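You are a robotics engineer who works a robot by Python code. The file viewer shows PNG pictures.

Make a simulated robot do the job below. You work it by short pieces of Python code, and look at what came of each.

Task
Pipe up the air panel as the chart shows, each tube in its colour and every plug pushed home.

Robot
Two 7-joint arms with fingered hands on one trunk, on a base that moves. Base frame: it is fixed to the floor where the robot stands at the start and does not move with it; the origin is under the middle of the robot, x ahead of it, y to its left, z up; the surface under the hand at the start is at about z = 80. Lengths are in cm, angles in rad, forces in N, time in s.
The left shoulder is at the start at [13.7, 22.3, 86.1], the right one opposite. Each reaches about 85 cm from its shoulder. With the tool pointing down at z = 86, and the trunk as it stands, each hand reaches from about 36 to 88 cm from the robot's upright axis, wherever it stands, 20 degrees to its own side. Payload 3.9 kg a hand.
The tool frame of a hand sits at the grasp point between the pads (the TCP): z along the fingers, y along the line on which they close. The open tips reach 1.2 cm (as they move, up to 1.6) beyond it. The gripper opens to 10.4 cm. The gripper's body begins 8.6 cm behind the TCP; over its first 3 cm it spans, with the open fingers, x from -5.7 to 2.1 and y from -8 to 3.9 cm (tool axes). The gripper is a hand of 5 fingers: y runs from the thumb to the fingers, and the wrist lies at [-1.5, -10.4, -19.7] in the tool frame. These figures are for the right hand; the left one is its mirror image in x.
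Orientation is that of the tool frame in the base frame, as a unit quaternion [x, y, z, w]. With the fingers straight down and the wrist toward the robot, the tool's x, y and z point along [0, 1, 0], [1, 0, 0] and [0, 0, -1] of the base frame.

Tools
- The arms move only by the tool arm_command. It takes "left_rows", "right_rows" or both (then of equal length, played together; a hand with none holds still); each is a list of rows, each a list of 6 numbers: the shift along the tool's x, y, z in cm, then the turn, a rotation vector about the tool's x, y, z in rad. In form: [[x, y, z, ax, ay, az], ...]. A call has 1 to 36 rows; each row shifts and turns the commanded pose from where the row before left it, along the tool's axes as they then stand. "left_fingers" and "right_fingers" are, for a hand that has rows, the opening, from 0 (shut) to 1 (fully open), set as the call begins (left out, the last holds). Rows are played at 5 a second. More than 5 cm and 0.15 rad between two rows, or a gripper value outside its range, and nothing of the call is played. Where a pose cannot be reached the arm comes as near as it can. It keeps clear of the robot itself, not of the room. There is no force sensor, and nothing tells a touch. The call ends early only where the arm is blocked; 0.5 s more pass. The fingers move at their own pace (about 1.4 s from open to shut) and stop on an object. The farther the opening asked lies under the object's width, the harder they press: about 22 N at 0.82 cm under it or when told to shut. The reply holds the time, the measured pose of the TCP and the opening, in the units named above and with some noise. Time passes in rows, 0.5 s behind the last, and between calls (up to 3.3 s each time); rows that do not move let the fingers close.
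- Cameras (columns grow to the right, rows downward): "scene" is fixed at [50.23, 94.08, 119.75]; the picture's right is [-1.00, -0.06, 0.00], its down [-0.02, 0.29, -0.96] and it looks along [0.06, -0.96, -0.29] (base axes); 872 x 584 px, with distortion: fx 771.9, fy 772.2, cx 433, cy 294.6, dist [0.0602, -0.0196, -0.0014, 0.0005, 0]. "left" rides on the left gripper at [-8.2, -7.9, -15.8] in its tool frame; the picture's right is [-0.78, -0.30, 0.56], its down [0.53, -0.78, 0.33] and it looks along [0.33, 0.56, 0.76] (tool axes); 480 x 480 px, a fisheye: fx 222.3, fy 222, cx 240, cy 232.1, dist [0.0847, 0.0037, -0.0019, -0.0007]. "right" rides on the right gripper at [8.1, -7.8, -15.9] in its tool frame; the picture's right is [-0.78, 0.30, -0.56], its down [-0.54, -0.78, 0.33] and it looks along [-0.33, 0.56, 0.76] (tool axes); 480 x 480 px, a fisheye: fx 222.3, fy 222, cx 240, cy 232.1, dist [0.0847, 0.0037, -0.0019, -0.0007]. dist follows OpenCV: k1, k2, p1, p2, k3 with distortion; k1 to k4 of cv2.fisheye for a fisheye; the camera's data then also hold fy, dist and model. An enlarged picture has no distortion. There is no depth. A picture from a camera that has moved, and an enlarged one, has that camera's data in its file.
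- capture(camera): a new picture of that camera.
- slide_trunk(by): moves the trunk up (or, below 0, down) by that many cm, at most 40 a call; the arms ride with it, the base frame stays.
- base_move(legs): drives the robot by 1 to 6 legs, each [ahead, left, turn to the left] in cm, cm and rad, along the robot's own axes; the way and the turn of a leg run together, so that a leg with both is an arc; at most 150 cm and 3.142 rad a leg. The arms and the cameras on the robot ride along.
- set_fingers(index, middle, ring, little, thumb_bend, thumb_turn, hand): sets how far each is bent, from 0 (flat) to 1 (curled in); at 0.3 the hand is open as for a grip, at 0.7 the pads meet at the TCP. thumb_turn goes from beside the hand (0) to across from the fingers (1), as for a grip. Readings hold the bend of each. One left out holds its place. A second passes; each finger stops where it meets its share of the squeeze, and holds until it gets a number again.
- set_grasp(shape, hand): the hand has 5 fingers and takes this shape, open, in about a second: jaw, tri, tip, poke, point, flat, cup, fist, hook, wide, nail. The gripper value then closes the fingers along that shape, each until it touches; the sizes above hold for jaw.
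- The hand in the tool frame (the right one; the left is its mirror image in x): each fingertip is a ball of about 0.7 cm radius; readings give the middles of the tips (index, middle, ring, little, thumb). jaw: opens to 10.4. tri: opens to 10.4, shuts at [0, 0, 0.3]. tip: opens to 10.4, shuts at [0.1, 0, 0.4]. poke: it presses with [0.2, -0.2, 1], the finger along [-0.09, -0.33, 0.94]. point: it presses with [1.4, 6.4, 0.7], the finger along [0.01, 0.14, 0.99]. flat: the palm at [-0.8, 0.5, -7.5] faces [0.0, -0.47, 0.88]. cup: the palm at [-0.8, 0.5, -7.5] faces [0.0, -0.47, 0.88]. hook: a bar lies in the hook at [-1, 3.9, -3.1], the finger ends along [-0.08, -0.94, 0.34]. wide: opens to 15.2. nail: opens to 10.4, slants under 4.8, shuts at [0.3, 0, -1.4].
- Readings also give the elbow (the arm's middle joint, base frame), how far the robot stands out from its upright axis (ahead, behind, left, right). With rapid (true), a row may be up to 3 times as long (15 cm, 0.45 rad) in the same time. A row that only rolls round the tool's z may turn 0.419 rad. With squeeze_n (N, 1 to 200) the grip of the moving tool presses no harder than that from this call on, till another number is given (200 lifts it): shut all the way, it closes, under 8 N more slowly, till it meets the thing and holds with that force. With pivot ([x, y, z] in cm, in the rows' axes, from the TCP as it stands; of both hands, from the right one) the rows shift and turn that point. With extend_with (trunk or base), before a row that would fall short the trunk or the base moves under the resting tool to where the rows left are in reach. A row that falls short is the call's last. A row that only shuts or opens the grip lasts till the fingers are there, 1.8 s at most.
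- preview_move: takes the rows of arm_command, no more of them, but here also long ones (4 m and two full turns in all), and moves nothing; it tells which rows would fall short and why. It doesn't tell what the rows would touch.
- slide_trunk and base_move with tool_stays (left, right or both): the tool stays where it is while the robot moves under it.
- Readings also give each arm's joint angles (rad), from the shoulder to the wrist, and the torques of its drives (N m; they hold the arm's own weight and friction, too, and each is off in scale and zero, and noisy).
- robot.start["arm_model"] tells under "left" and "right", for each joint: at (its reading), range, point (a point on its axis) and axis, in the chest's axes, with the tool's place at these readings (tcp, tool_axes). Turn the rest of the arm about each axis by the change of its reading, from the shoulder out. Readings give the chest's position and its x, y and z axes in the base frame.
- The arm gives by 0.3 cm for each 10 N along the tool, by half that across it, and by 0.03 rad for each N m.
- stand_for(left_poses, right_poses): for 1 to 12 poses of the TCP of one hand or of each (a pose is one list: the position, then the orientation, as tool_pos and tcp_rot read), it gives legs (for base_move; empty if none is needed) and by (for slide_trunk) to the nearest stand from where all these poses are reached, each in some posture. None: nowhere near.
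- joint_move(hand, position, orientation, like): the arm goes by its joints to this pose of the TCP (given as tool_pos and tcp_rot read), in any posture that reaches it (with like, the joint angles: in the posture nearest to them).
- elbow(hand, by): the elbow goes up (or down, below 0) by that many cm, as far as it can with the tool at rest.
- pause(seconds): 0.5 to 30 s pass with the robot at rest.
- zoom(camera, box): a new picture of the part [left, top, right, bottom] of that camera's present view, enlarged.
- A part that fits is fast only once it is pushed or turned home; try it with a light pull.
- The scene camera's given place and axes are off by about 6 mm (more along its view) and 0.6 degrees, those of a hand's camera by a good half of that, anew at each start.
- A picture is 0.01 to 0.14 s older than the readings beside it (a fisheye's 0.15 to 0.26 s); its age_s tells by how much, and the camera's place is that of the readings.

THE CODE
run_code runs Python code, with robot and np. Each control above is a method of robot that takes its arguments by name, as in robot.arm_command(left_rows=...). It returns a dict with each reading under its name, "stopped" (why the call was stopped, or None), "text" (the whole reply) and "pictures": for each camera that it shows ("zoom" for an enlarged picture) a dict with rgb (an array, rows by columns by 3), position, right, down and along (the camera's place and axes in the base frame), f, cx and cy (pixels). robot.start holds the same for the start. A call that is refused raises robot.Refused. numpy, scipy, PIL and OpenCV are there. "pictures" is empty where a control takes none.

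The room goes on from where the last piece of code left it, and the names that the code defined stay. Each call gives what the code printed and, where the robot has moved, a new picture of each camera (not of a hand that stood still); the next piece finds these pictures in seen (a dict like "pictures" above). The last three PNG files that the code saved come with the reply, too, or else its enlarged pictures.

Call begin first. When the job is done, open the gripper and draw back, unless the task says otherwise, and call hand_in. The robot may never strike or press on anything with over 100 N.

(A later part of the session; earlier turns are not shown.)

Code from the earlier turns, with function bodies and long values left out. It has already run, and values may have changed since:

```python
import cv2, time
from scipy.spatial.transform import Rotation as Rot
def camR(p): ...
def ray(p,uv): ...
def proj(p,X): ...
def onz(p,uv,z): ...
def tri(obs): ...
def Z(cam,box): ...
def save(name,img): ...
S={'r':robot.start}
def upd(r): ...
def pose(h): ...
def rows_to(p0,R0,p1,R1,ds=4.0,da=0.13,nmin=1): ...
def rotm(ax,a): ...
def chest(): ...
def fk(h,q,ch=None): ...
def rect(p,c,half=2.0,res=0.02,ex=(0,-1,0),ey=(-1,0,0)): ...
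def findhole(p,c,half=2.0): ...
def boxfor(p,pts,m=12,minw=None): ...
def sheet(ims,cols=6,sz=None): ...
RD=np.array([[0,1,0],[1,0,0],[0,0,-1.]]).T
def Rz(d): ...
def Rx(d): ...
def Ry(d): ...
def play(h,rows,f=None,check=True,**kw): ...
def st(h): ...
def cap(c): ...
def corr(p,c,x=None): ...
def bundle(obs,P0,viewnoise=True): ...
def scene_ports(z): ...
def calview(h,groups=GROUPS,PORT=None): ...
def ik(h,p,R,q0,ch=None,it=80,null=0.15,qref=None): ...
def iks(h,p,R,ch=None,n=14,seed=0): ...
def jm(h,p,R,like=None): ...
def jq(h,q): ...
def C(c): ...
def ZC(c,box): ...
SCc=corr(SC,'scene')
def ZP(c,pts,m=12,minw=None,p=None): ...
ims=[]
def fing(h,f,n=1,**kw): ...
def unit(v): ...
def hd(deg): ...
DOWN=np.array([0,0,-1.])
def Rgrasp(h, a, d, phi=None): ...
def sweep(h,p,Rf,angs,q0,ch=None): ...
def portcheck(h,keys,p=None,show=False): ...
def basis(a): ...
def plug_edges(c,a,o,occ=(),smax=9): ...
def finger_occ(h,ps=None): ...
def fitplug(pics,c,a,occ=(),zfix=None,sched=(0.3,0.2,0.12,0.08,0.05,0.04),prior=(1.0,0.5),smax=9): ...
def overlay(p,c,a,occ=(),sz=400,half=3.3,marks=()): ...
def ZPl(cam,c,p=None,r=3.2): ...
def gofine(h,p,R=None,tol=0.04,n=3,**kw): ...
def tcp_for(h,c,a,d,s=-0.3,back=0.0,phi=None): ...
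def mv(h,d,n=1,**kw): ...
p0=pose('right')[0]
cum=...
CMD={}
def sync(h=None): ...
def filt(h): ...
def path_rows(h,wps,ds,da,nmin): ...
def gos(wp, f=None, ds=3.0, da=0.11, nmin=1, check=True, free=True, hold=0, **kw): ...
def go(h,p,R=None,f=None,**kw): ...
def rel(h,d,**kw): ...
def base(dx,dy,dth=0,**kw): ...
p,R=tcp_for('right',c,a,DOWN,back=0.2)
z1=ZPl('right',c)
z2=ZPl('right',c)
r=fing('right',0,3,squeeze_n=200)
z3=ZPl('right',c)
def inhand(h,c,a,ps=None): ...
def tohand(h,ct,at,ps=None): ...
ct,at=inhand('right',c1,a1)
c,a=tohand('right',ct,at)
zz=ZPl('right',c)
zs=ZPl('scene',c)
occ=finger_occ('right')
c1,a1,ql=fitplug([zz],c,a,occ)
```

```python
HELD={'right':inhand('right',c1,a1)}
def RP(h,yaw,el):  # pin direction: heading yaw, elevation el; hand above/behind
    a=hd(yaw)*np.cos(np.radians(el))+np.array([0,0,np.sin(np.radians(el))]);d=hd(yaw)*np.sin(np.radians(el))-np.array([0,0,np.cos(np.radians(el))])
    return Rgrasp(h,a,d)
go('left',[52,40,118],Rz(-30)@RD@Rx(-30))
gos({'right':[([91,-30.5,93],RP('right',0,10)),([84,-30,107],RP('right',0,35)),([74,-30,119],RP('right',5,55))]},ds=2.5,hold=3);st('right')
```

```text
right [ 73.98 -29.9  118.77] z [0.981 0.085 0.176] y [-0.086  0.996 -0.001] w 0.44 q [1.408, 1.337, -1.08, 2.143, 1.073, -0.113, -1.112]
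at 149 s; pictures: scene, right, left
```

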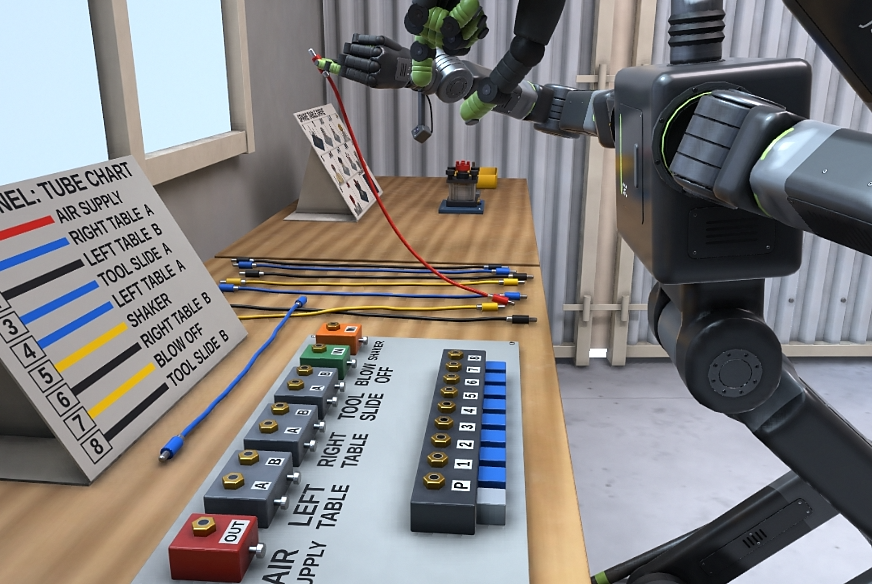

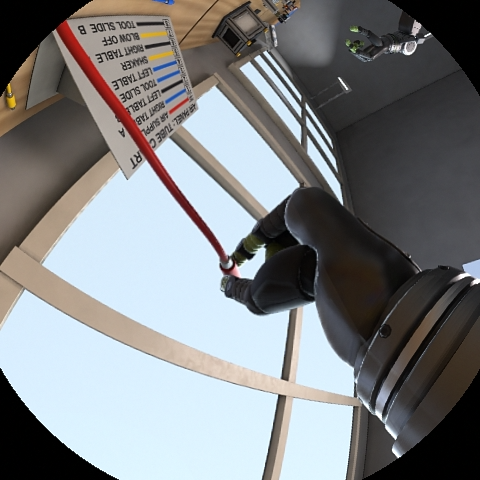

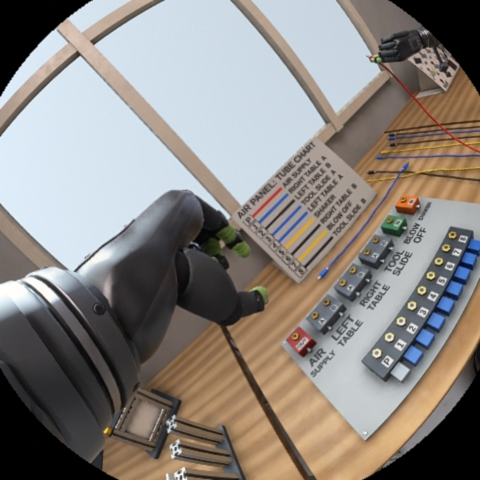

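```python
gos({'right':[([68,-28,130],RP('right',10,75)),([66,-26,140],RP('right',20,88)),([68,-18,150],RP('right',35,90))]},ds=2.0,hold=3);st('right')
base(-8,12)
upd(robot.pause(seconds=2));st('right');st('left')
```

```text
right [ 68.05 -17.79 150.01] z [0.579 0.41  0.704] y [-0.574  0.819 -0.005] w 0.51 q [2.094, 0.867, -1.314, 1.634, 0.609, 0.44, -0.501]
base [12.21, 3.88, 0.003]
right [ 60.04  -5.64 150.15] z [0.579 0.41  0.704] y [-0.574  0.819 -0.005] w 0.51 q [2.096, 0.871, -1.314, 1.635, 0.607, 0.44, -0.499]
left [ 43.87  52.09 117.94] z [ 0.43  -0.25  -0.868] y [ 0.751 -0.435  0.497] w 2.91 q [1.995, 1.913, -1.121, 1.789, 2.244, -1.316, -0.469]
at 159 s; pictures: scene, right, left
```

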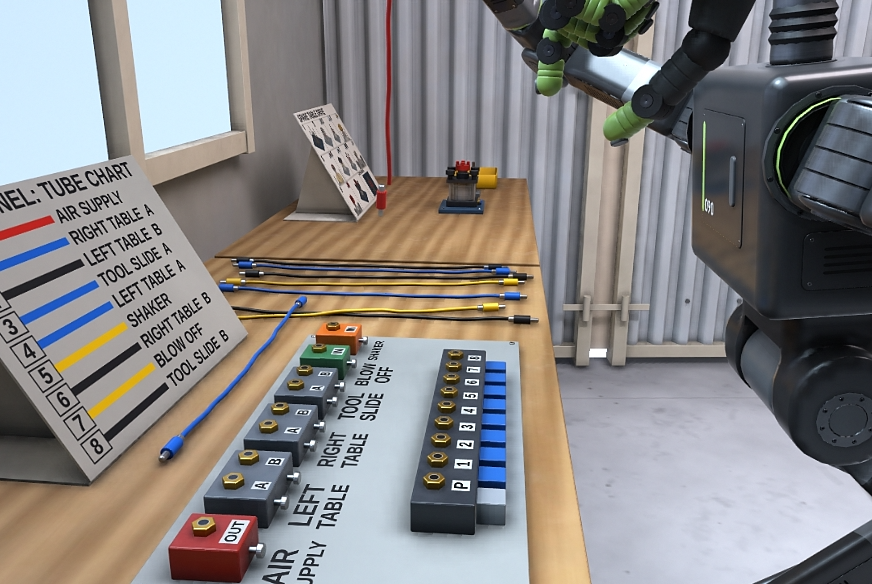

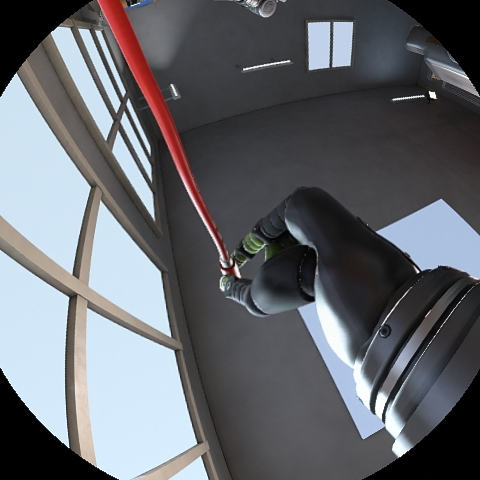

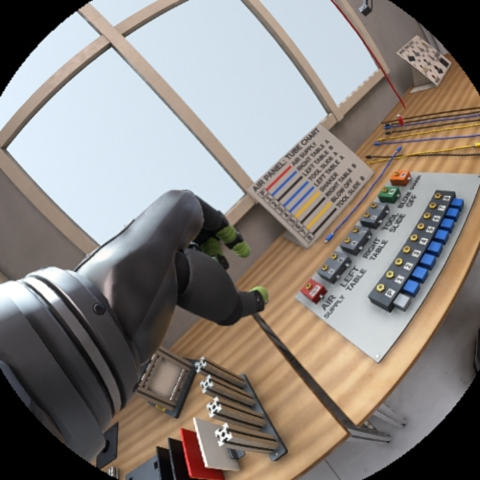

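```python
X,e=tri([(SCc,(381,199)),(corr(seen['left'],'left'),(401,121))]);print(X,e)
p,R=tcp_for('left',X,DOWN,hd(-50),back=9,phi=40)
q,err,mg,P=ik('left',p,R,S['r']['left_joint angles']);print(q,err,mg,P[3],P[5])
gos({'left':[([52,25,110],None),(p,R)]},f={'left':0.35},hold=2);st('left')
ims=[]
for i in range(4):
    zs=ZPl('scene',X);ims.append(overlay(zs,X,None,sz=240)['rgb']);upd(robot.pause(seconds=0.5))
save('a.png',np.hstack(ims))
```

```text
[ 62.643  -8.867 101.231] [0.243, 0.243]
[ 1.771  0.197 -1.494  2.105  0.822 -1.854  2.704] 3.839048090584843e-05 0.1532182315633721 [ 48.148  31.19  114.695] [ 39.83    2.073 115.927]
Traceback (most recent call last):
  File "code32", line 5, in <module>
    gos({'left':[([52,25,110],None),(p,R)]},f={'left':0.35},hold=2);st('left')
    ~~~^^^^^^^^^^^^^^^^^^^^^^^^^^^^^^^^^^^^^^^^^^^^^^^^^^^^^^^^^^^^
  File "code28", line 28, in gos
    raise RuntimeError('preview: '+t.split('\n')[0])
RuntimeError: preview: left hand would fall short: row 12, 13, 14, 15, 16, 17, 18, 19, 20, 21, 22 (row 12: joint 4 at its end (1 is at the shoulder); short by 1.2 cm and 0.052 rad; another posture of the arm reaches the last pose; with extend_with the robot looks for a place from which the rows are in reach)
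at 162 s; pictures: scene
```

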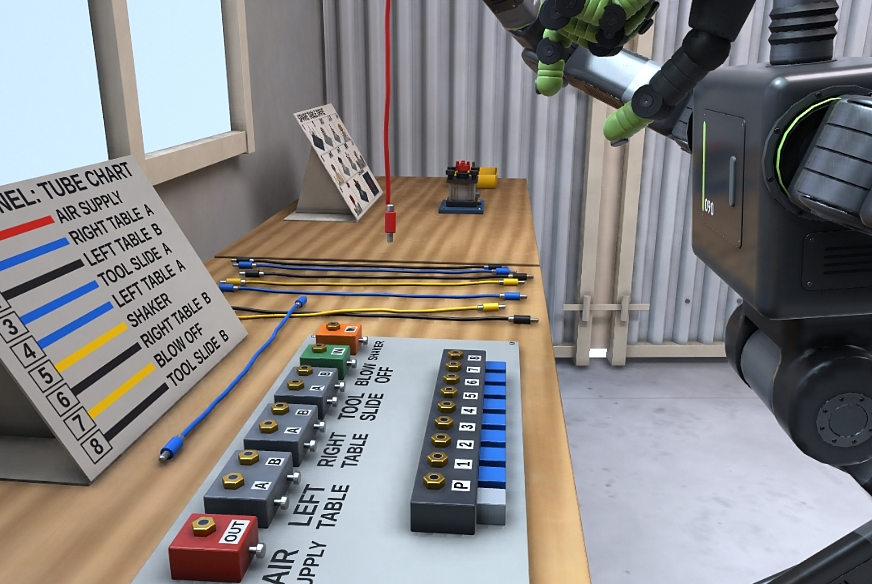

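```python
def redblob(p,box):
    l,t,r,b=box;f=p['rgb'][t:b,l:r].astype(int);m=((f[...,0]>f[...,1]+50)&(f[...,0]>f[...,2]+50)).astype(np.uint8)
    m=cv2.erode(m,np.ones((7,7),np.uint8));yy,xx=np.nonzero(m);return (xx.mean()+l,yy.mean()+t)
for i in range(10):
    p=cap('scene');print(S['r']['t'],np.round(redblob(p,(360,170,440,270)),1));upd(robot.pause(seconds=0.5 if i%3!=2 else 5))
for an in(-60,-75,-90,-105):
    p,R=tcp_for('left',[61,-3,99],DOWN,hd(an),back=5,phi=40)
    q,err,mg,P=ik('left',p,R,[1.6,0.6,-1.2,1.5,1.0,-1.0,0.6]);print(an,q,round(err,2),round(mg,2),P[3],P[5])
```

```text
159.0 [396.5 212.4]
166.2 [388.  217.9]
166.7 [395.6 210.7]
171.8 [394.5 212.8]
172.3 [392.9 218.8]
172.8 [392.7 213.3]
177.9 [393.5 215.5]
178.4 [393.5 215.5]
178.9 [393.5 215.5]
183.9 [393.5 215.5]
-60 [ 1.499  0.39  -1.32   2.189  0.626 -1.737  2.341] 0.0 0.27 [ 46.532  37.414 106.469] [ 42.433   8.268 113.696]
-75 [ 1.397  0.519 -1.193  2.156  0.7   -1.456  1.994] 0.0 0.36 [ 44.369  41.366 104.025] [ 45.985  12.688 113.697]
-90 [ 1.367  0.596 -1.135  2.04   0.91  -1.184  1.627] 0.0 0.47 [ 43.     43.607 103.629] [ 50.555  16.038 113.698]
-105 [ 1.368  0.597 -1.107  1.855  1.219 -1.024  1.175] 0.0 0.66 [ 42.99   43.655 103.704] [ 55.838  18.09  113.701]
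at 184 s; pictures: scene
```

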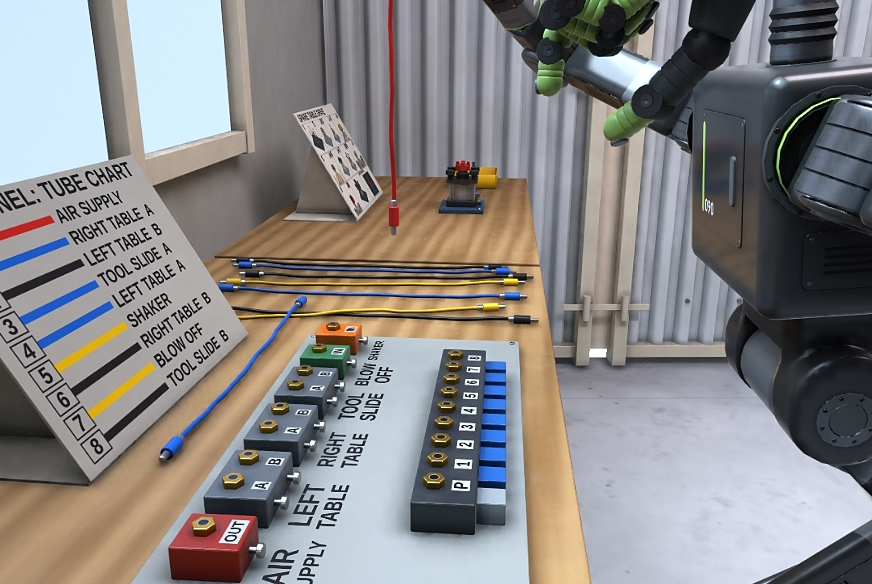

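```python
d=ray(SCc,(393.5,215.5));X=SCc['position']+d*(-4.5-SCc['position'][1])/d[1];print(X)
p,R=tcp_for('left',X,DOWN,hd(-100),back=8,phi=40)
gos({'left':[([60,32,108],Rz(-50)@RD@Rx(-15)@Ry(-15)),(p,R)]},f={'left':0.35},hold=2);st('left')
zs=ZPl('scene',X);zl=ZPl('left',X,r=5)
save('a.png',np.hstack([overlay(zs,X,None)['rgb'],overlay(zl,X,None,half=5)['rgb']]))
```

```text
[ 60.593  -4.5   100.074]
left [ 62.15   3.72 100.67] z [-0.113 -0.633 -0.766] y [ 0.985 -0.172 -0.003] w 3.4 q [1.829, 0.724, -1.649, 1.946, 1.286, -0.712, 1.477]
at 190 s; pictures: scene, left, a.png
```

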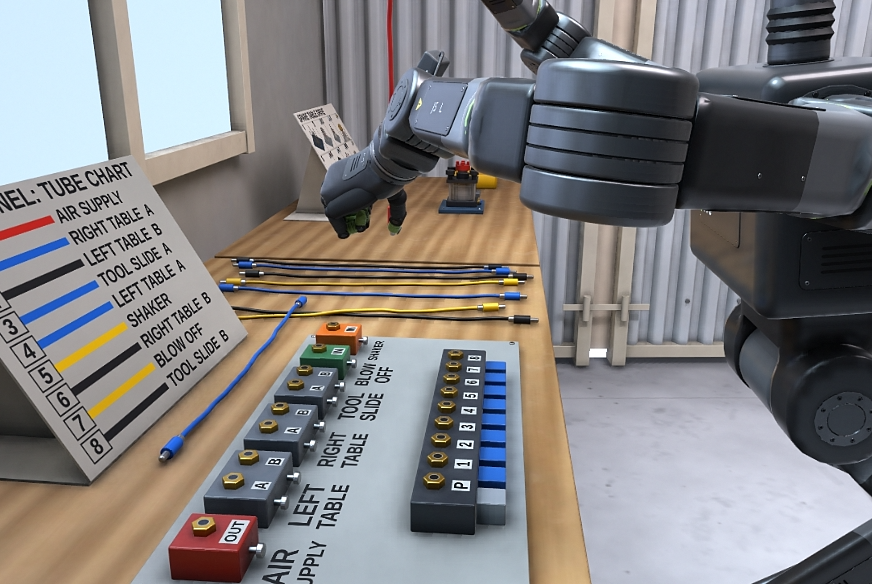

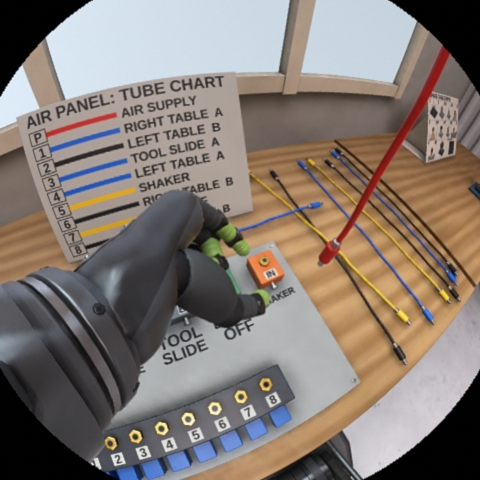

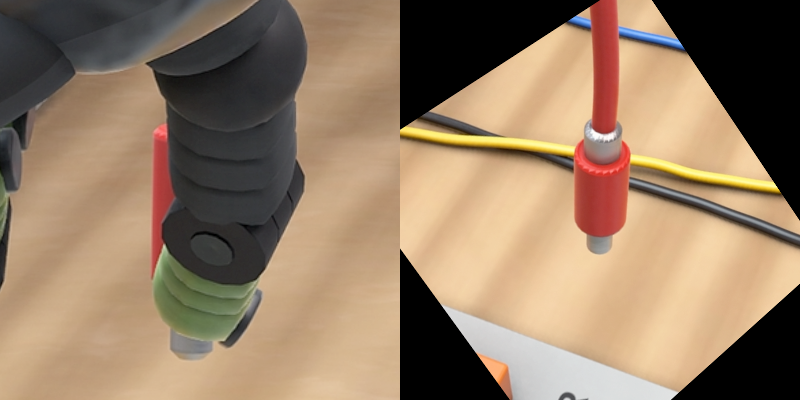

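```python
c1,a1,ql=fitplug([zl],X,DOWN);print(c1,a1,ql,proj(SCc,c1))
ov=overlay(zl,c1,a1)['rgb']
BALL=np.array([0.0,0,0.40])
p,R=tcp_for('left',c1,a1,hd(-100),back=2.5,phi=40);go('left',p,R,ds=1.5,hold=2)
zl2=ZPl('left',c1);c2,a2,ql=fitplug([zl2],c1,a1,finger_occ('left'));print(c2,a2,ql,proj(SCc,c2))
save('a.png',np.hstack([ov,overlay(zl2,c2,a2)['rgb']]))
```

```text
[60.894 -5.389 99.495] [ 0.016  0.011 -1.   ] [(134, 0.95)] [392.015 218.435]
[60.785 -5.27  99.633] [ 0.018  0.013 -1.   ] [(124, 0.9)] [392.721 217.605]
at 192 s; pictures: scene, left, a.png
```

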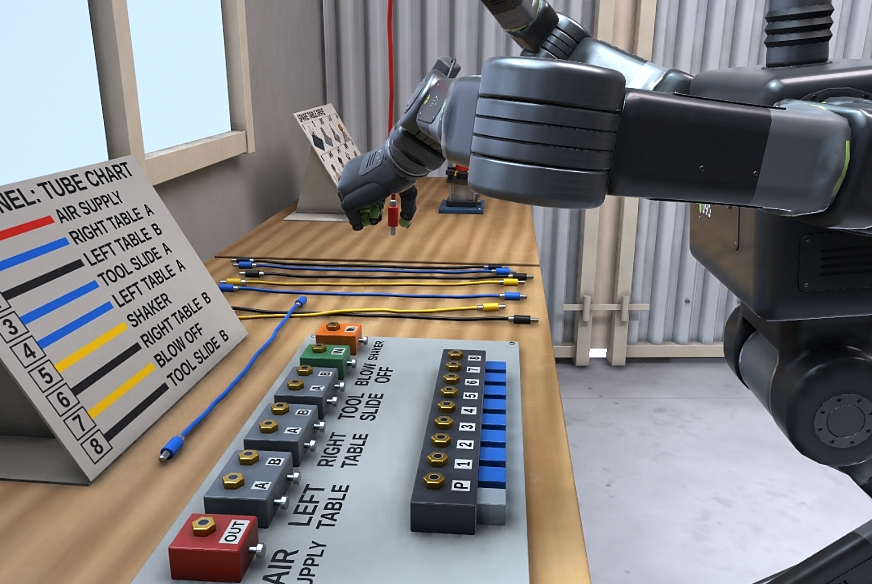

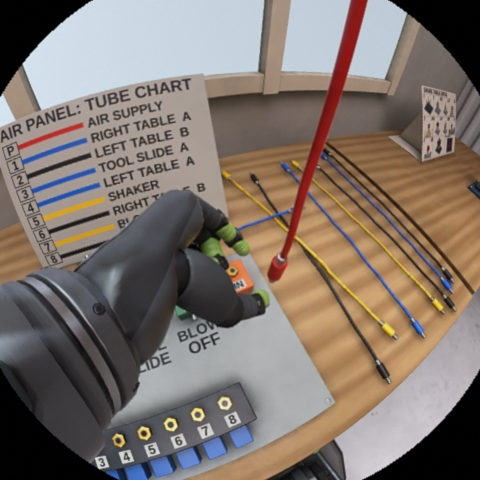

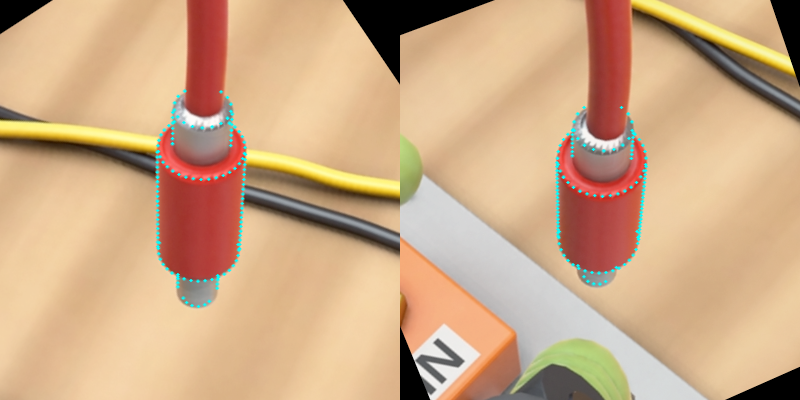

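```python
zs=ZPl('scene',c2);zl3=ZPl('left',c2)
c0=tri([(SCc,(393.5,215.5)),(zl3,proj(zl3,c2))]);print(c0)
c3,a3,ql=fitplug([zl3,zs],c0[0],a2);print(c3,a3,ql)
save('a.png',np.hstack([overlay(zs,c3,a3,sz=600,half=3)['rgb'],overlay(zl3,c3,a3,sz=600,half=3)['rgb']]))
# profile across the plug in the scene view
w=unit(zs['position']-c3);n=unit(np.cross(a3,w))
for s in(-1.75,-0.8,0,0.8,1.9):
    t=np.linspace(-1,1,401);uv=proj(zs,c3+a3*s+t[:,None]*n).astype(np.float32)
    pr_=cv2.remap(zs['rgb'].astype(np.float32),uv[None,:,0],uv[None,:,1],cv2.INTER_LINEAR)[0];g=np.linalg.norm(pr_[4:]-pr_[:-4],axis=1);tt=t[2:-2]
    r0={-1.75:0.46,1.9:0.35}.get(s,0.7)
    print(s,[round(tt[np.argmax(g*(abs(tt-sg*r0)<0.12))],3) for sg in(-1,1)])
```

```text
(array([60.665, -5.126, 99.948]), [0.004, 0.004])
[60.714 -5.177 99.89 ] [ 0.019  0.01  -1.   ] [(119, 0.88), (143, 0.83)]
-1.75 [np.float64(-0.44), np.float64(0.48)]
-0.8 [np.float64(-0.67), np.float64(0.695)]
0 [np.float64(-0.655), np.float64(0.71)]
0.8 [np.float64(-0.71), np.float64(0.705)]
1.9 [np.float64(-0.34), np.float64(0.37)]
at 192 s; pictures: a.png
```

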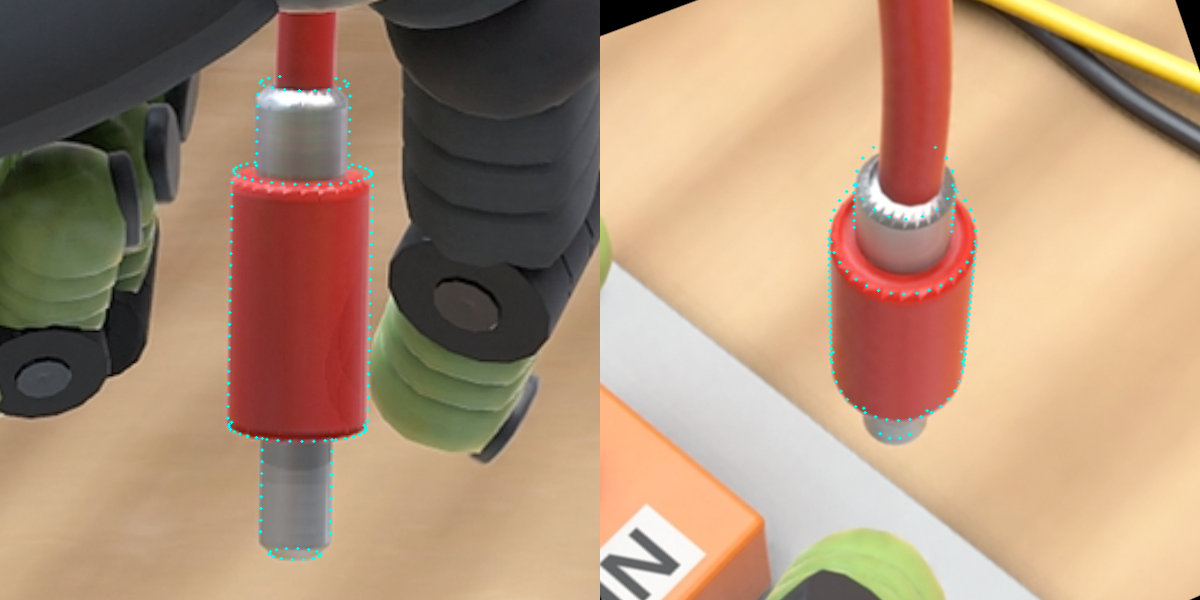

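```python
CYL=[(-2.1,-1.3,0.455),(-1.27,1.27,0.693),(1.3,2.5,0.353)]
RIMS=[(-1.24,0.685,36),(1.25,0.685,36),(-2.06,0.45,18),(2.53,0.335,16)]
def plug_edges(c,a,o,occ=(),smax=9):
    u,v=basis(a);w=o-c;w=w-a*np.dot(w,a);dist=np.linalg.norm(w);w/=dist;n=np.cross(a,w)
    L=[];T=[]
    for s0,s1,r in CYL:
        k=r/dist
        for sg in(1,-1):
            for s in np.arange(s0+0.12,s1-0.05,0.12):
                L.append(a*s+r*(w*k+sg*n*np.sqrt(1-k*k)));T.append(a)
    ca=np.dot(unit(o-c),a)
    for s,r,N in RIMS:
        if s>2 and abs(ca)<0.5: s,r=2.61,0.26
        for t in np.linspace(0,2*np.pi,N,endpoint=False):
            e=u*np.cos(t)+v*np.sin(t);L.append(a*s+r*e);T.append(np.cross(a,e))
    L=np.array(L);T=np.array(T);D=o-c-L;D/=np.linalg.norm(D,axis=1)[:,None]
    ts=np.r_[np.arange(0.1,7,0.1)];Q=L[:,None]+D[:,None]*ts[None,:,None];s=Q@a;rr=np.linalg.norm(Q-s[...,None]*a,axis=2)
    hid=(L@a)>smax
    for s0,s1,r in CYL+[(-4,-2.1,0.33)]: hid|=((s>s0+0.04)&(s<s1-0.04)&(rr<r-0.04)).any(1)
    for cc,r in occ:
        g=cc-c-L;t=(g*D).sum(1);hid|=(t>-0.3)&(np.linalg.norm(g-D*t[:,None],axis=1)<r)
    return L[~hid],T[~hid]
print(fitplug([zl3],c3,a3),fitplug([zl],c3,a3));c3,a3,ql=fitplug([zl3,zs],c3,a3);print(c3,a3,ql)
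p,R=tcp_for('left',c3,a3,hd(-100),s=-0.35,back=0,phi=40);go('left',p,R,f=0.25,ds=0.8,hold=3);print(pose('left')[0]-p)
z1=ZPl('left',c3)
r=fing('left',0,2,squeeze_n=6);print(r['left_width'],r['left_fingertips'])
r=fing('left',0,3,squeeze_n=200);print(r['left_width'],r['left_fingertips'],pose('left')[0]-p)
z2=ZPl('left',c3);zs=ZPl('scene',c3);occ=finger_occ('left')
c4,a4,ql=fitplug([z2,zs],c3,a3,occ);print(c4,a4,ql,inhand('left',c4,a4));HELD['left']=inhand('left',c4,a4)
save('a.png',np.hstack([overlay(z1,c3,None,sz=330)['rgb']]+[overlay(z,c4,a4,occ,sz=330)['rgb'] for z in(z2,zs)]))
```

```text
(array([60.701, -5.167, 99.873]), array([ 0.013,  0.02 , -1.   ]), [(128, 0.95)]) (array([60.797, -5.135, 99.843]), array([ 0.014,  0.019, -1.   ]), [(134, 0.94)])
[60.722 -5.186 99.85 ] [ 0.014  0.021 -1.   ] [(128, 0.93), (148, 0.9)]
[-0.017 -0.074  0.048]
0.72 [[-0.09, 0.99, 0.51], [0.89, -0.28, -5.32], [2.47, -0.74, -6.11], [3.57, -0.69, -6.68], [0.0, -1.18, 0.31]]
0.01 [[-0.21, 0.45, 0.41], [0.92, -0.43, -4.69], [2.56, -0.59, -5.59], [3.57, -0.76, -6.25], [-0.06, -0.79, 0.37]] [-0.017 -0.074  0.048]
[ 60.513  -5.106 100.129] [ 0.033 -0.021 -0.999] [(33, 0.91), (41, 0.83)] (array([ 0.169, -0.214,  0.412]), array([0.61 , 0.021, 0.792]))
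at 196 s; pictures: scene, left, a.png
```

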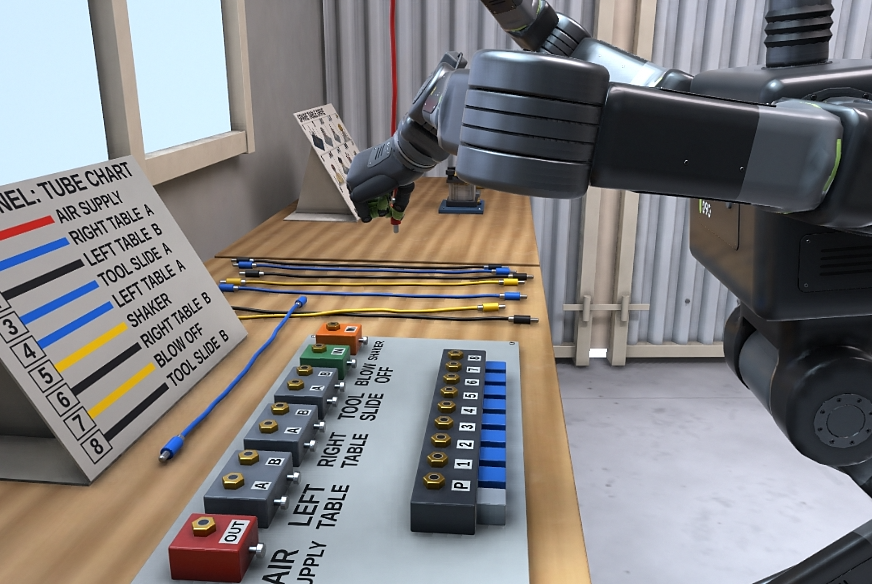

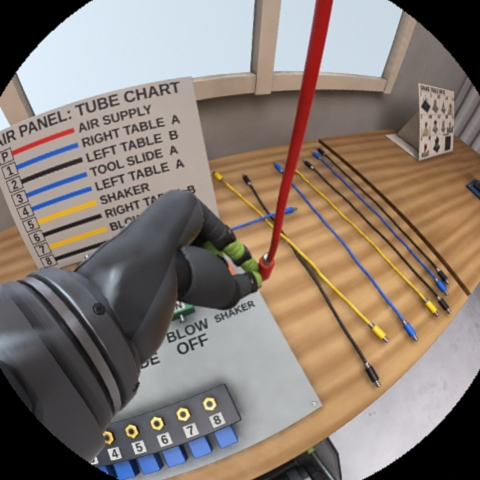

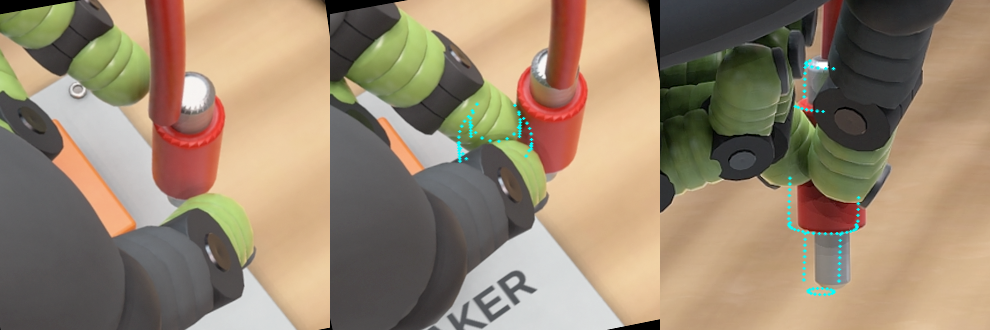

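```python
del HELD['left']
p,R=tcp_for('left',c3,a3,hd(-100),back=6,phi=28);go('left',p,R,ds=1.5)
upd(robot.set_grasp(shape='tri',hand='left'));fing('left',0.3);upd(robot.pause(seconds=20))
zl=ZPl('left',c3);c4,a4,ql=fitplug([zl],c3,a3);print(c4,a4,ql,pose('right')[0],S['r']['right_width'])
p,R=tcp_for('left',c4,a4,hd(-100),s=-0.45,back=2.0,phi=28);go('left',p,R,ds=1.0,hold=2);print(pose('right')[0],S['r']['chest position'])
upd(robot.pause(seconds=6))
zl=ZPl('left',c4);zs=ZPl('scene',c4);c5,a5,ql=fitplug([zl],c4,a4);print(c5,a5,ql,inhand('left',c5,a5),S['r']['left_fingertips'])
save('a.png',np.hstack([overlay(z,c5,a5)['rgb'] for z in(zl,zs)]))
```

```text
[60.897 -5.629 99.292] [ 0.072 -0.056 -0.996] [(101, 0.89)] [ 60.13  -5.97 149.97] 0.53
[ 60.13  -5.98 149.96] [12.59, 4.03, 110.93]
[62.254 -6.169 96.292] [-0.054  0.048 -0.997] [(95, 0.83)] (array([-0.223,  1.201,  4.568]), array([ 0.535, -0.139,  0.833])) [[-0.9, 2.22, 0.45], [0.87, 2.24, 0.42], [2.56, -0.59, -5.59], [3.57, -0.76, -6.25], [0.05, -2.29, 0.28]]
at 231 s; pictures: scene, left, a.png
```

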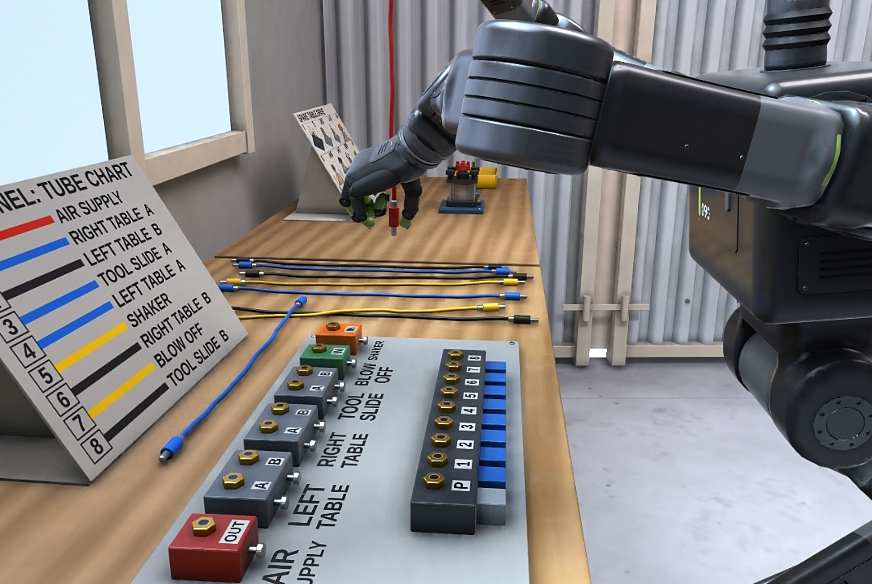

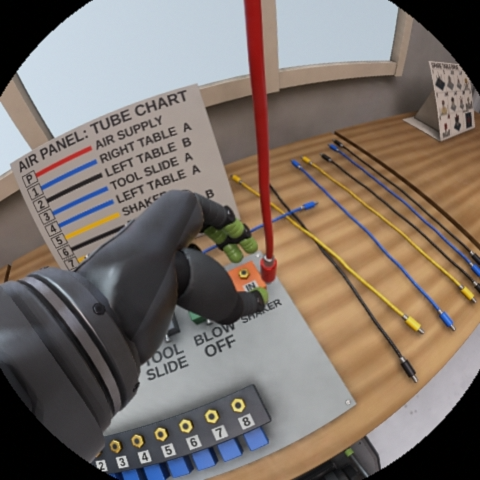

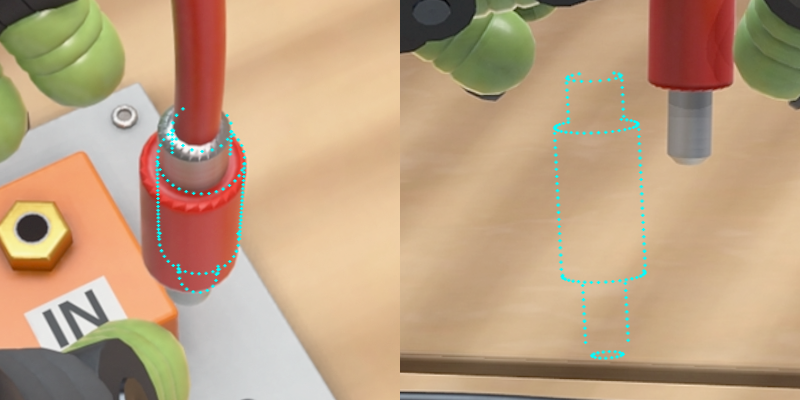

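```python
def coarse(p,c,a,occ=(),rng=1.2,step=0.05,k=3):
    im=cv2.GaussianBlur(np.sqrt(p['rgb'].astype(np.float32)+4)*16,(0,0),1.5)
    gx=cv2.Sobel(im,cv2.CV_32F,1,0)/8;gy=cv2.Sobel(im,cv2.CV_32F,0,1)/8
    A=(gx*gx).sum(2);B=(gx*gy).sum(2);D=(gy*gy).sum(2);m=np.sqrt(A+D)+1e-6;w=np.clip(m/6,0,1)/m**2
    F=cv2.GaussianBlur(np.dstack([(A-D)*w,2*B*w]).astype(np.float32),(0,0),1.5)
    L,T=plug_edges(c,a,p['position'],occ);uv=proj(p,c+L);tt=proj(p,c+L+0.01*T)-uv;an=np.arctan2(tt[:,0],-tt[:,1])
    wv=unit(c-p['position']);b1,b2=basis(wv);J=np.array([proj(p,c+0.1*b)-proj(p,c) for b in(b1,b2)])*10
    g=np.arange(-rng,rng+1e-6,step);G=np.stack(np.meshgrid(g,g,indexing='ij'),-1).reshape(-1,2);xy=(G@J)[:,None]+uv[None]
    f=cv2.remap(F,xy[...,0].astype(np.float32),xy[...,1].astype(np.float32),cv2.INTER_LINEAR)
    s=(f[...,0]*np.cos(2*an)+f[...,1]*np.sin(2*an)).mean(1);out=[]
    for i in range(k):
        j=s.argmax();out.append((c+G[j,0]*b1+G[j,1]*b2,float(s[j])));s[np.linalg.norm(G-G[j],axis=1)<0.2]=-9
    return out
def findplug(pics,c,a,occ=(),rng=1.2,tilts=(0,),prior=(0.5,0.4),**kw):
    c=np.array(c,float);a=unit(a);best=None;cands=[]
    w=unit(c-pics[0]['position'])
    for t in tilts:
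        aa=Rot.from_rotvec(w*np.radians(t)).apply(a)
        cands+=[(s,cc,aa) for cc,s in coarse(pics[0],c,aa,occ,rng,k=2)]
    for s,cc,aa in sorted(cands,key=lambda x:-x[0])[:3]:
        c1,a1,ql=fitplug(pics[:1],cc,aa,occ,sched=(0.15,0.1,0.07,0.05,0.04),prior=prior,**kw);sc=ql[0][0]*ql[0][1]
        if best is None or sc>best[0]: best=(sc,c1,a1,ql)
    sc,c1,a1,ql=best
    if len(pics)>1:
        obs=[(pics[0],proj(pics[0],c1))]+[(p,proj(p,coarse(p,c1,a1,occ,0.6,k=1)[0][0])) for p in pics[1:]]
        X,e=tri(obs)
        if max(e)>0.15: print('views disagree',e)
        c1,a1,ql=fitplug(pics,X,a1,occ,sched=(0.15,0.1,0.07,0.05,0.04),prior=prior,**kw)
    return c1,a1,ql
print(findplug([zl],c3,a3));c5,a5,ql=findplug([zl,zs],c3,a3);print(c5,a5,ql,inhand('left',c5,a5))
save('a.png',np.hstack([overlay(z,c5,a5)['rgb'] for z in(zl,zs)]))
```

```text
(array([60.574, -5.054, 99.74 ]), array([ 0.015,  0.019, -1.   ]), [(125, 0.96)])
[60.615 -5.08  99.824] [ 0.017  0.015 -1.   ] [(106, 0.8), (147, 0.96)] (array([-1.398, -0.32 ,  1.011]), array([ 0.522, -0.064,  0.851]))
at 231 s; pictures: a.png
```

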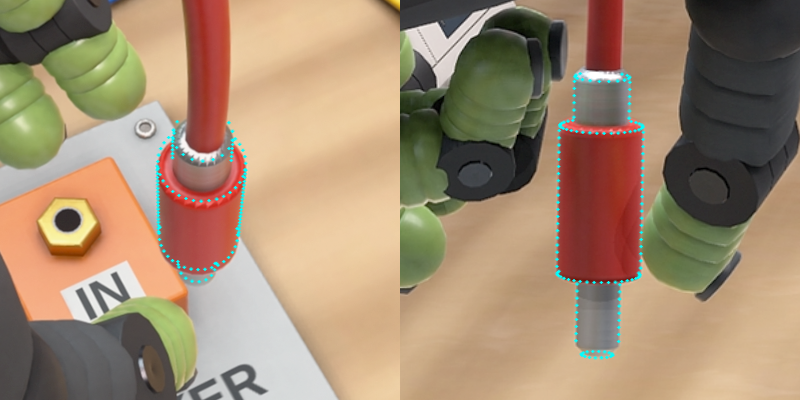

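```python
def center_on(h,c,a,dh,s,phi,tol=0.12,wait=5,n=4):
    for i in range(n):
        p,R=tcp_for(h,c,a,hd(dh),s=s,phi=phi);go(h,p,R,ds=0.7,hold=2);upd(robot.pause(seconds=wait))
        z=ZPl(h,c);occ=finger_occ(h);c,a,ql=findplug([z],c,a,occ,rng=0.8,prior=(0.3,0.2))
        p,R=tcp_for(h,c,a,hd(dh),s=s,phi=phi);e=p-pose(h)[0];ed,ey=e@hd(dh),e@hd(dh+90)
        print('off d,y,z',round(ed,2),round(ey,2),round(e[2],2),ql)
        if abs(ed)<tol and abs(ey)<0.2 and abs(e[2])<0.25: return c,a,z,True
    return c,a,z,False
c6,a6,z1,ok=center_on('left',np.array([60.58,-5.06,99.76]),a5,-100,-0.45,28)
ims=[overlay(z1,c6,a6,finger_occ('left'),sz=330)['rgb']]
if ok:
    r=fing('left',0,2,squeeze_n=5);print(r['left_width'],r['left_fingertips'])
    z2=ZPl('left',c6);zs=ZPl('scene',c6);occ=finger_occ('left');c7,a7,ql=findplug([z2],c6,a6,occ,rng=0.8,tilts=(-10,0,10));print(c7,a7,ql,inhand('left',c7,a7))
    ims+=[overlay(z,c7,a7,occ,sz=330)['rgb'] for z in(z2,zs)]
save('a.png',np.hstack(ims))
```

```text
off d,y,z 0.1 -0.05 0.19 [(122, 0.93)]
0.27 [[-1.05, 0.79, 0.51], [0.86, 0.97, 0.36], [2.45, -0.76, -5.79], [3.66, -0.76, -6.39], [0.13, -1.28, 0.29]]
[ 60.217  -5.133 100.148] [-0.014 -0.053 -0.999] [(84, 0.95)] (array([-0.005, -0.341,  0.528]), array([ 0.408, -0.018,  0.913]))
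at 238 s; pictures: scene, left, a.png
```

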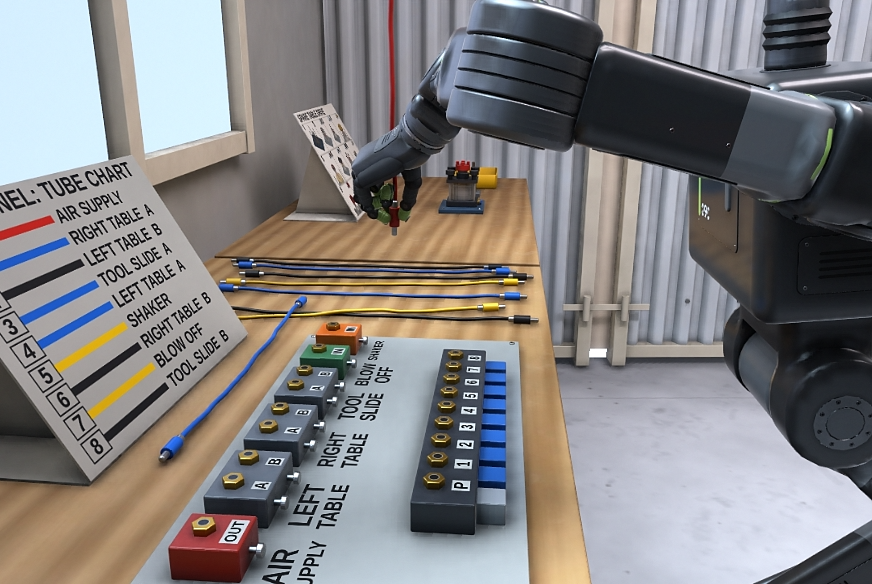

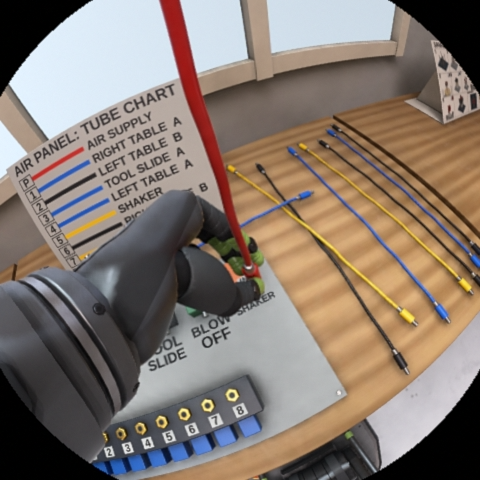

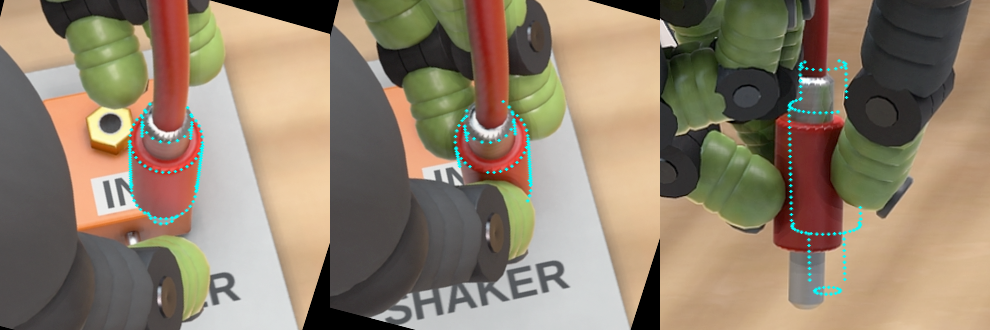

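```python
r=fing('left',0,3,squeeze_n=200);print(r['left_width'],r['left_fingertips'])
def finger_occ(h,ps=None):
    p,R=ps or pose(h);ft=np.array(S['r'][h+'_fingertips']);out=[]
    for i,dv in[(0,[0,0.55,-0.83]),(4,[0,-0.45,-0.89])]+([(1,[0,0.7,-0.7])] if ft[1][2]>-2 else []):
        for t,r in((0,0.72),(0.5,0.8),(1,0.85),(1.5,0.9),(2.1,1.05),(3,1.1),(4,1.1)): out.append((p+R@(ft[i]+np.array(dv)*t),r))
    return out
z2=ZPl('left',c6);zs=ZPl('scene',c6);occ=finger_occ('left');c7,a7,ql=findplug([zs,z2],c6,a6,occ,rng=0.8,tilts=(-5,0,5));print(c7,a7,ql,inhand('left',c7,a7))
HELD['left']=inhand('left',c7,a7)
save('a.png',np.hstack([overlay(z,c7,a7,occ)['rgb'] for z in(z2,zs)]))
```

```text
0.26 [[-0.93, 0.64, 0.55], [0.82, 0.9, 0.42], [2.48, -0.53, -6.48], [3.74, -0.52, -6.97], [0.16, -1.11, 0.31]]
[60.579 -5.146 99.808] [-0.025 -0.107 -0.994] [(111, 0.92), (80, 0.89)] (array([0.198, 0.012, 0.812]), array([ 0.357, -0.02 ,  0.934]))
at 239 s; pictures: scene, a.png
```

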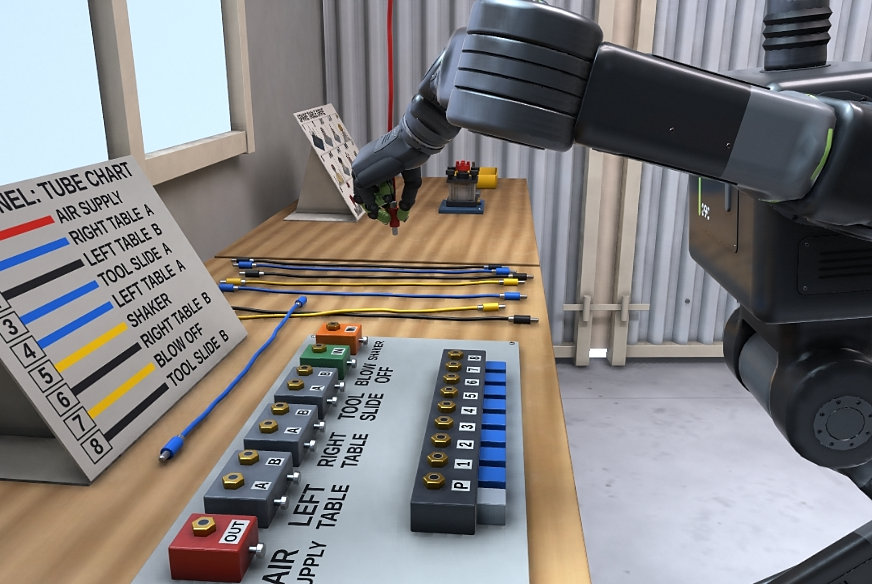

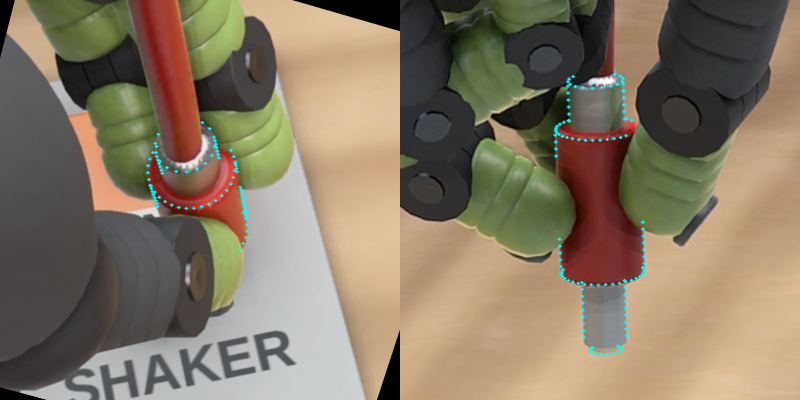

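```python
def Rhold(h,dh,a=DOWN):
    # tool orientation that brings the held plug's pin along a, approach heading dh
    at=HELD[h][1];dt=np.cross([0,1,0],at)*(1 if h=='right' else -1);dt=unit(dt)
    d=hd(dh);a=unit(a);d=unit(d-a*(a@d))
    return np.array([a,d,np.cross(a,d)]).T@np.array([at,dt,np.cross(at,dt)])
def Phold(h,c,R): return np.array(c,float)-R@HELD[h][0]
print(Rhold('right',90).round(2),Rgrasp('right',DOWN,hd(90)).round(2),Rhold('left',-100).round(2),CMD['left']['R'].round(2),sep='\n')
gos({'right':[([62,-10,140],RP('right',20,65))]},ds=2,da=0.09)
gos({'left':[([60,16,104],Rhold('left',-95))],'right':[([66,-12,126],RP('right',-15,20))]},ds=2,da=0.09)
gos({'right':[([66,-10,113],RP('right',-55,-30)),([66,-4,103],Rhold('right',95))]},ds=2,da=0.09,hold=2)
st('left');st('right')
```

```text
[[ 0.02  1.   -0.02]
 [ 0.71 -0.    0.7 ]
 [ 0.7  -0.03 -0.71]]
[[ 0.    1.    0.  ]
 [ 0.71 -0.    0.71]
 [ 0.71  0.   -0.71]]
[[ 0.17  0.98 -0.04]
 [ 0.92 -0.17 -0.35]
 [-0.36  0.02 -0.93]]
[[ 0.16  0.98 -0.07]
 [ 0.88 -0.17 -0.45]
 [-0.45  0.01 -0.89]]
Traceback (most recent call last):
  File "code42", line 11, in <module>
    gos({'right':[([66,-10,113],RP('right',-55,-30)),([66,-4,103],Rhold('right',95))]},ds=2,da=0.09,hold=2)
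    ~~~^^^^^^^^^^^^^^^^^^^^^^^^^^^^^^^^^^^^^^^^^^^^^^^^^^^^^^^^^^^^^^^^^^^^^^^^^^^^^^^^^^^^^^^^^^^^^^^^^^^^
  File "code28", line 28, in gos
    raise RuntimeError('preview: '+t.split('\n')[0])
RuntimeError: preview: right hand would fall short: row 11, 12, 13, 14, 15, 16, 17, 18, 19, 20, 21, 22, 23, 25 (row 11: joint 6, 7 at its end (1 is at the shoulder); short by 0.8 cm and 0.07 rad; another posture of the arm reaches the last pose; with extend_with the robot looks for a place from which the rows are in reach)
at 248 s; pictures: scene, right, left
```

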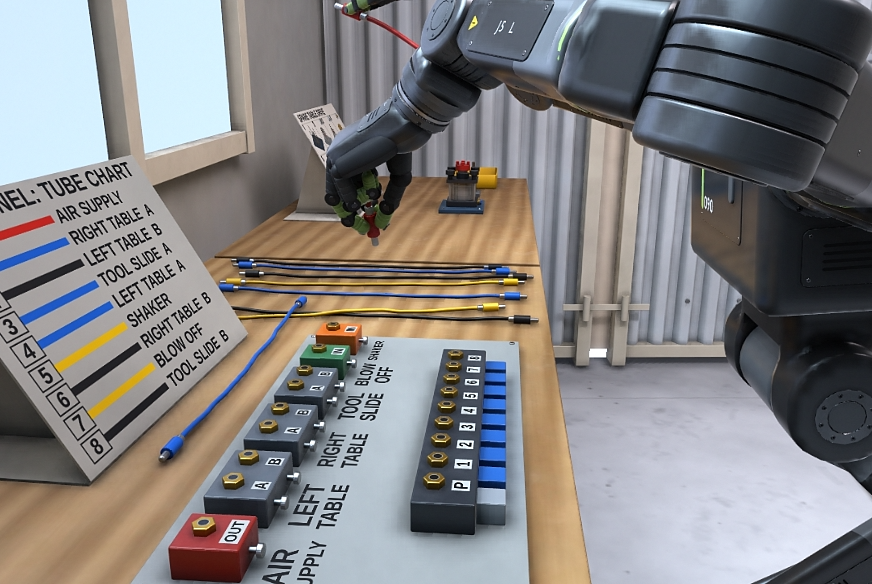

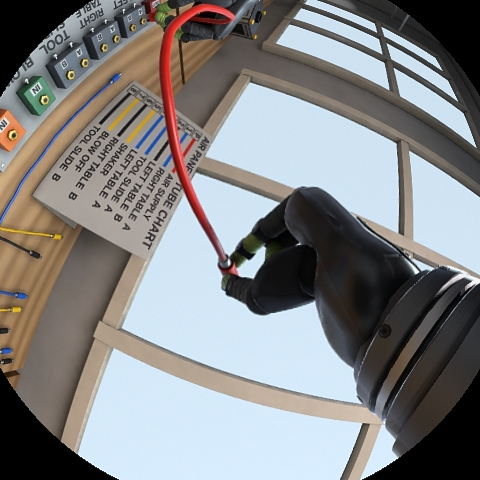

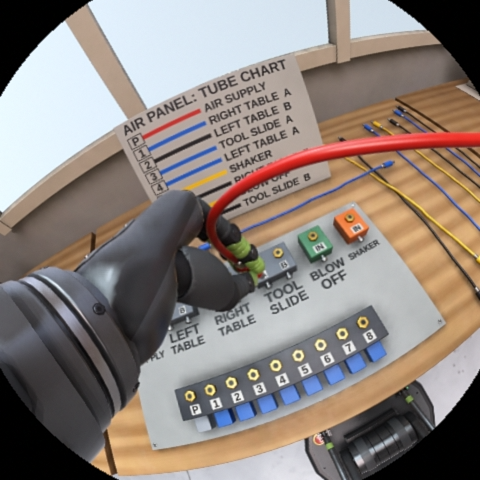

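```python
st('left');st('right');print(S['r']['left_fingertips'])
c,a=tohand('left',*HELD['left'])
z2=ZPl('left',c,r=4);zs=ZPl('scene',c,r=4)
save('a.png',np.hstack([overlay(z,c,a,half=4,sz=450)['rgb'] for z in(z2,zs)]))
```

```text
left [ 60.06  16.01 104.13] z [-0.017 -0.358 -0.933] y [ 0.996 -0.093  0.017] w 0.01 q [2.03, 0.948, -1.658, 2.077, 1.401, -1.052, 1.267]
right [ 65.87 -12.01 125.99] z [ 0.876 -0.234 -0.422] y [0.259 0.966 0.   ] w 0.41 q [1.869, 0.806, -0.962, 1.944, -1.967, 1.297, 2.574]
[[-0.73, 0.09, 0.27], [0.88, 1.27, 0.68], [2.5, -0.35, -6.48], [3.74, -0.52, -6.97], [0.28, -0.57, 0.22]]
at 249 s; pictures: a.png
```

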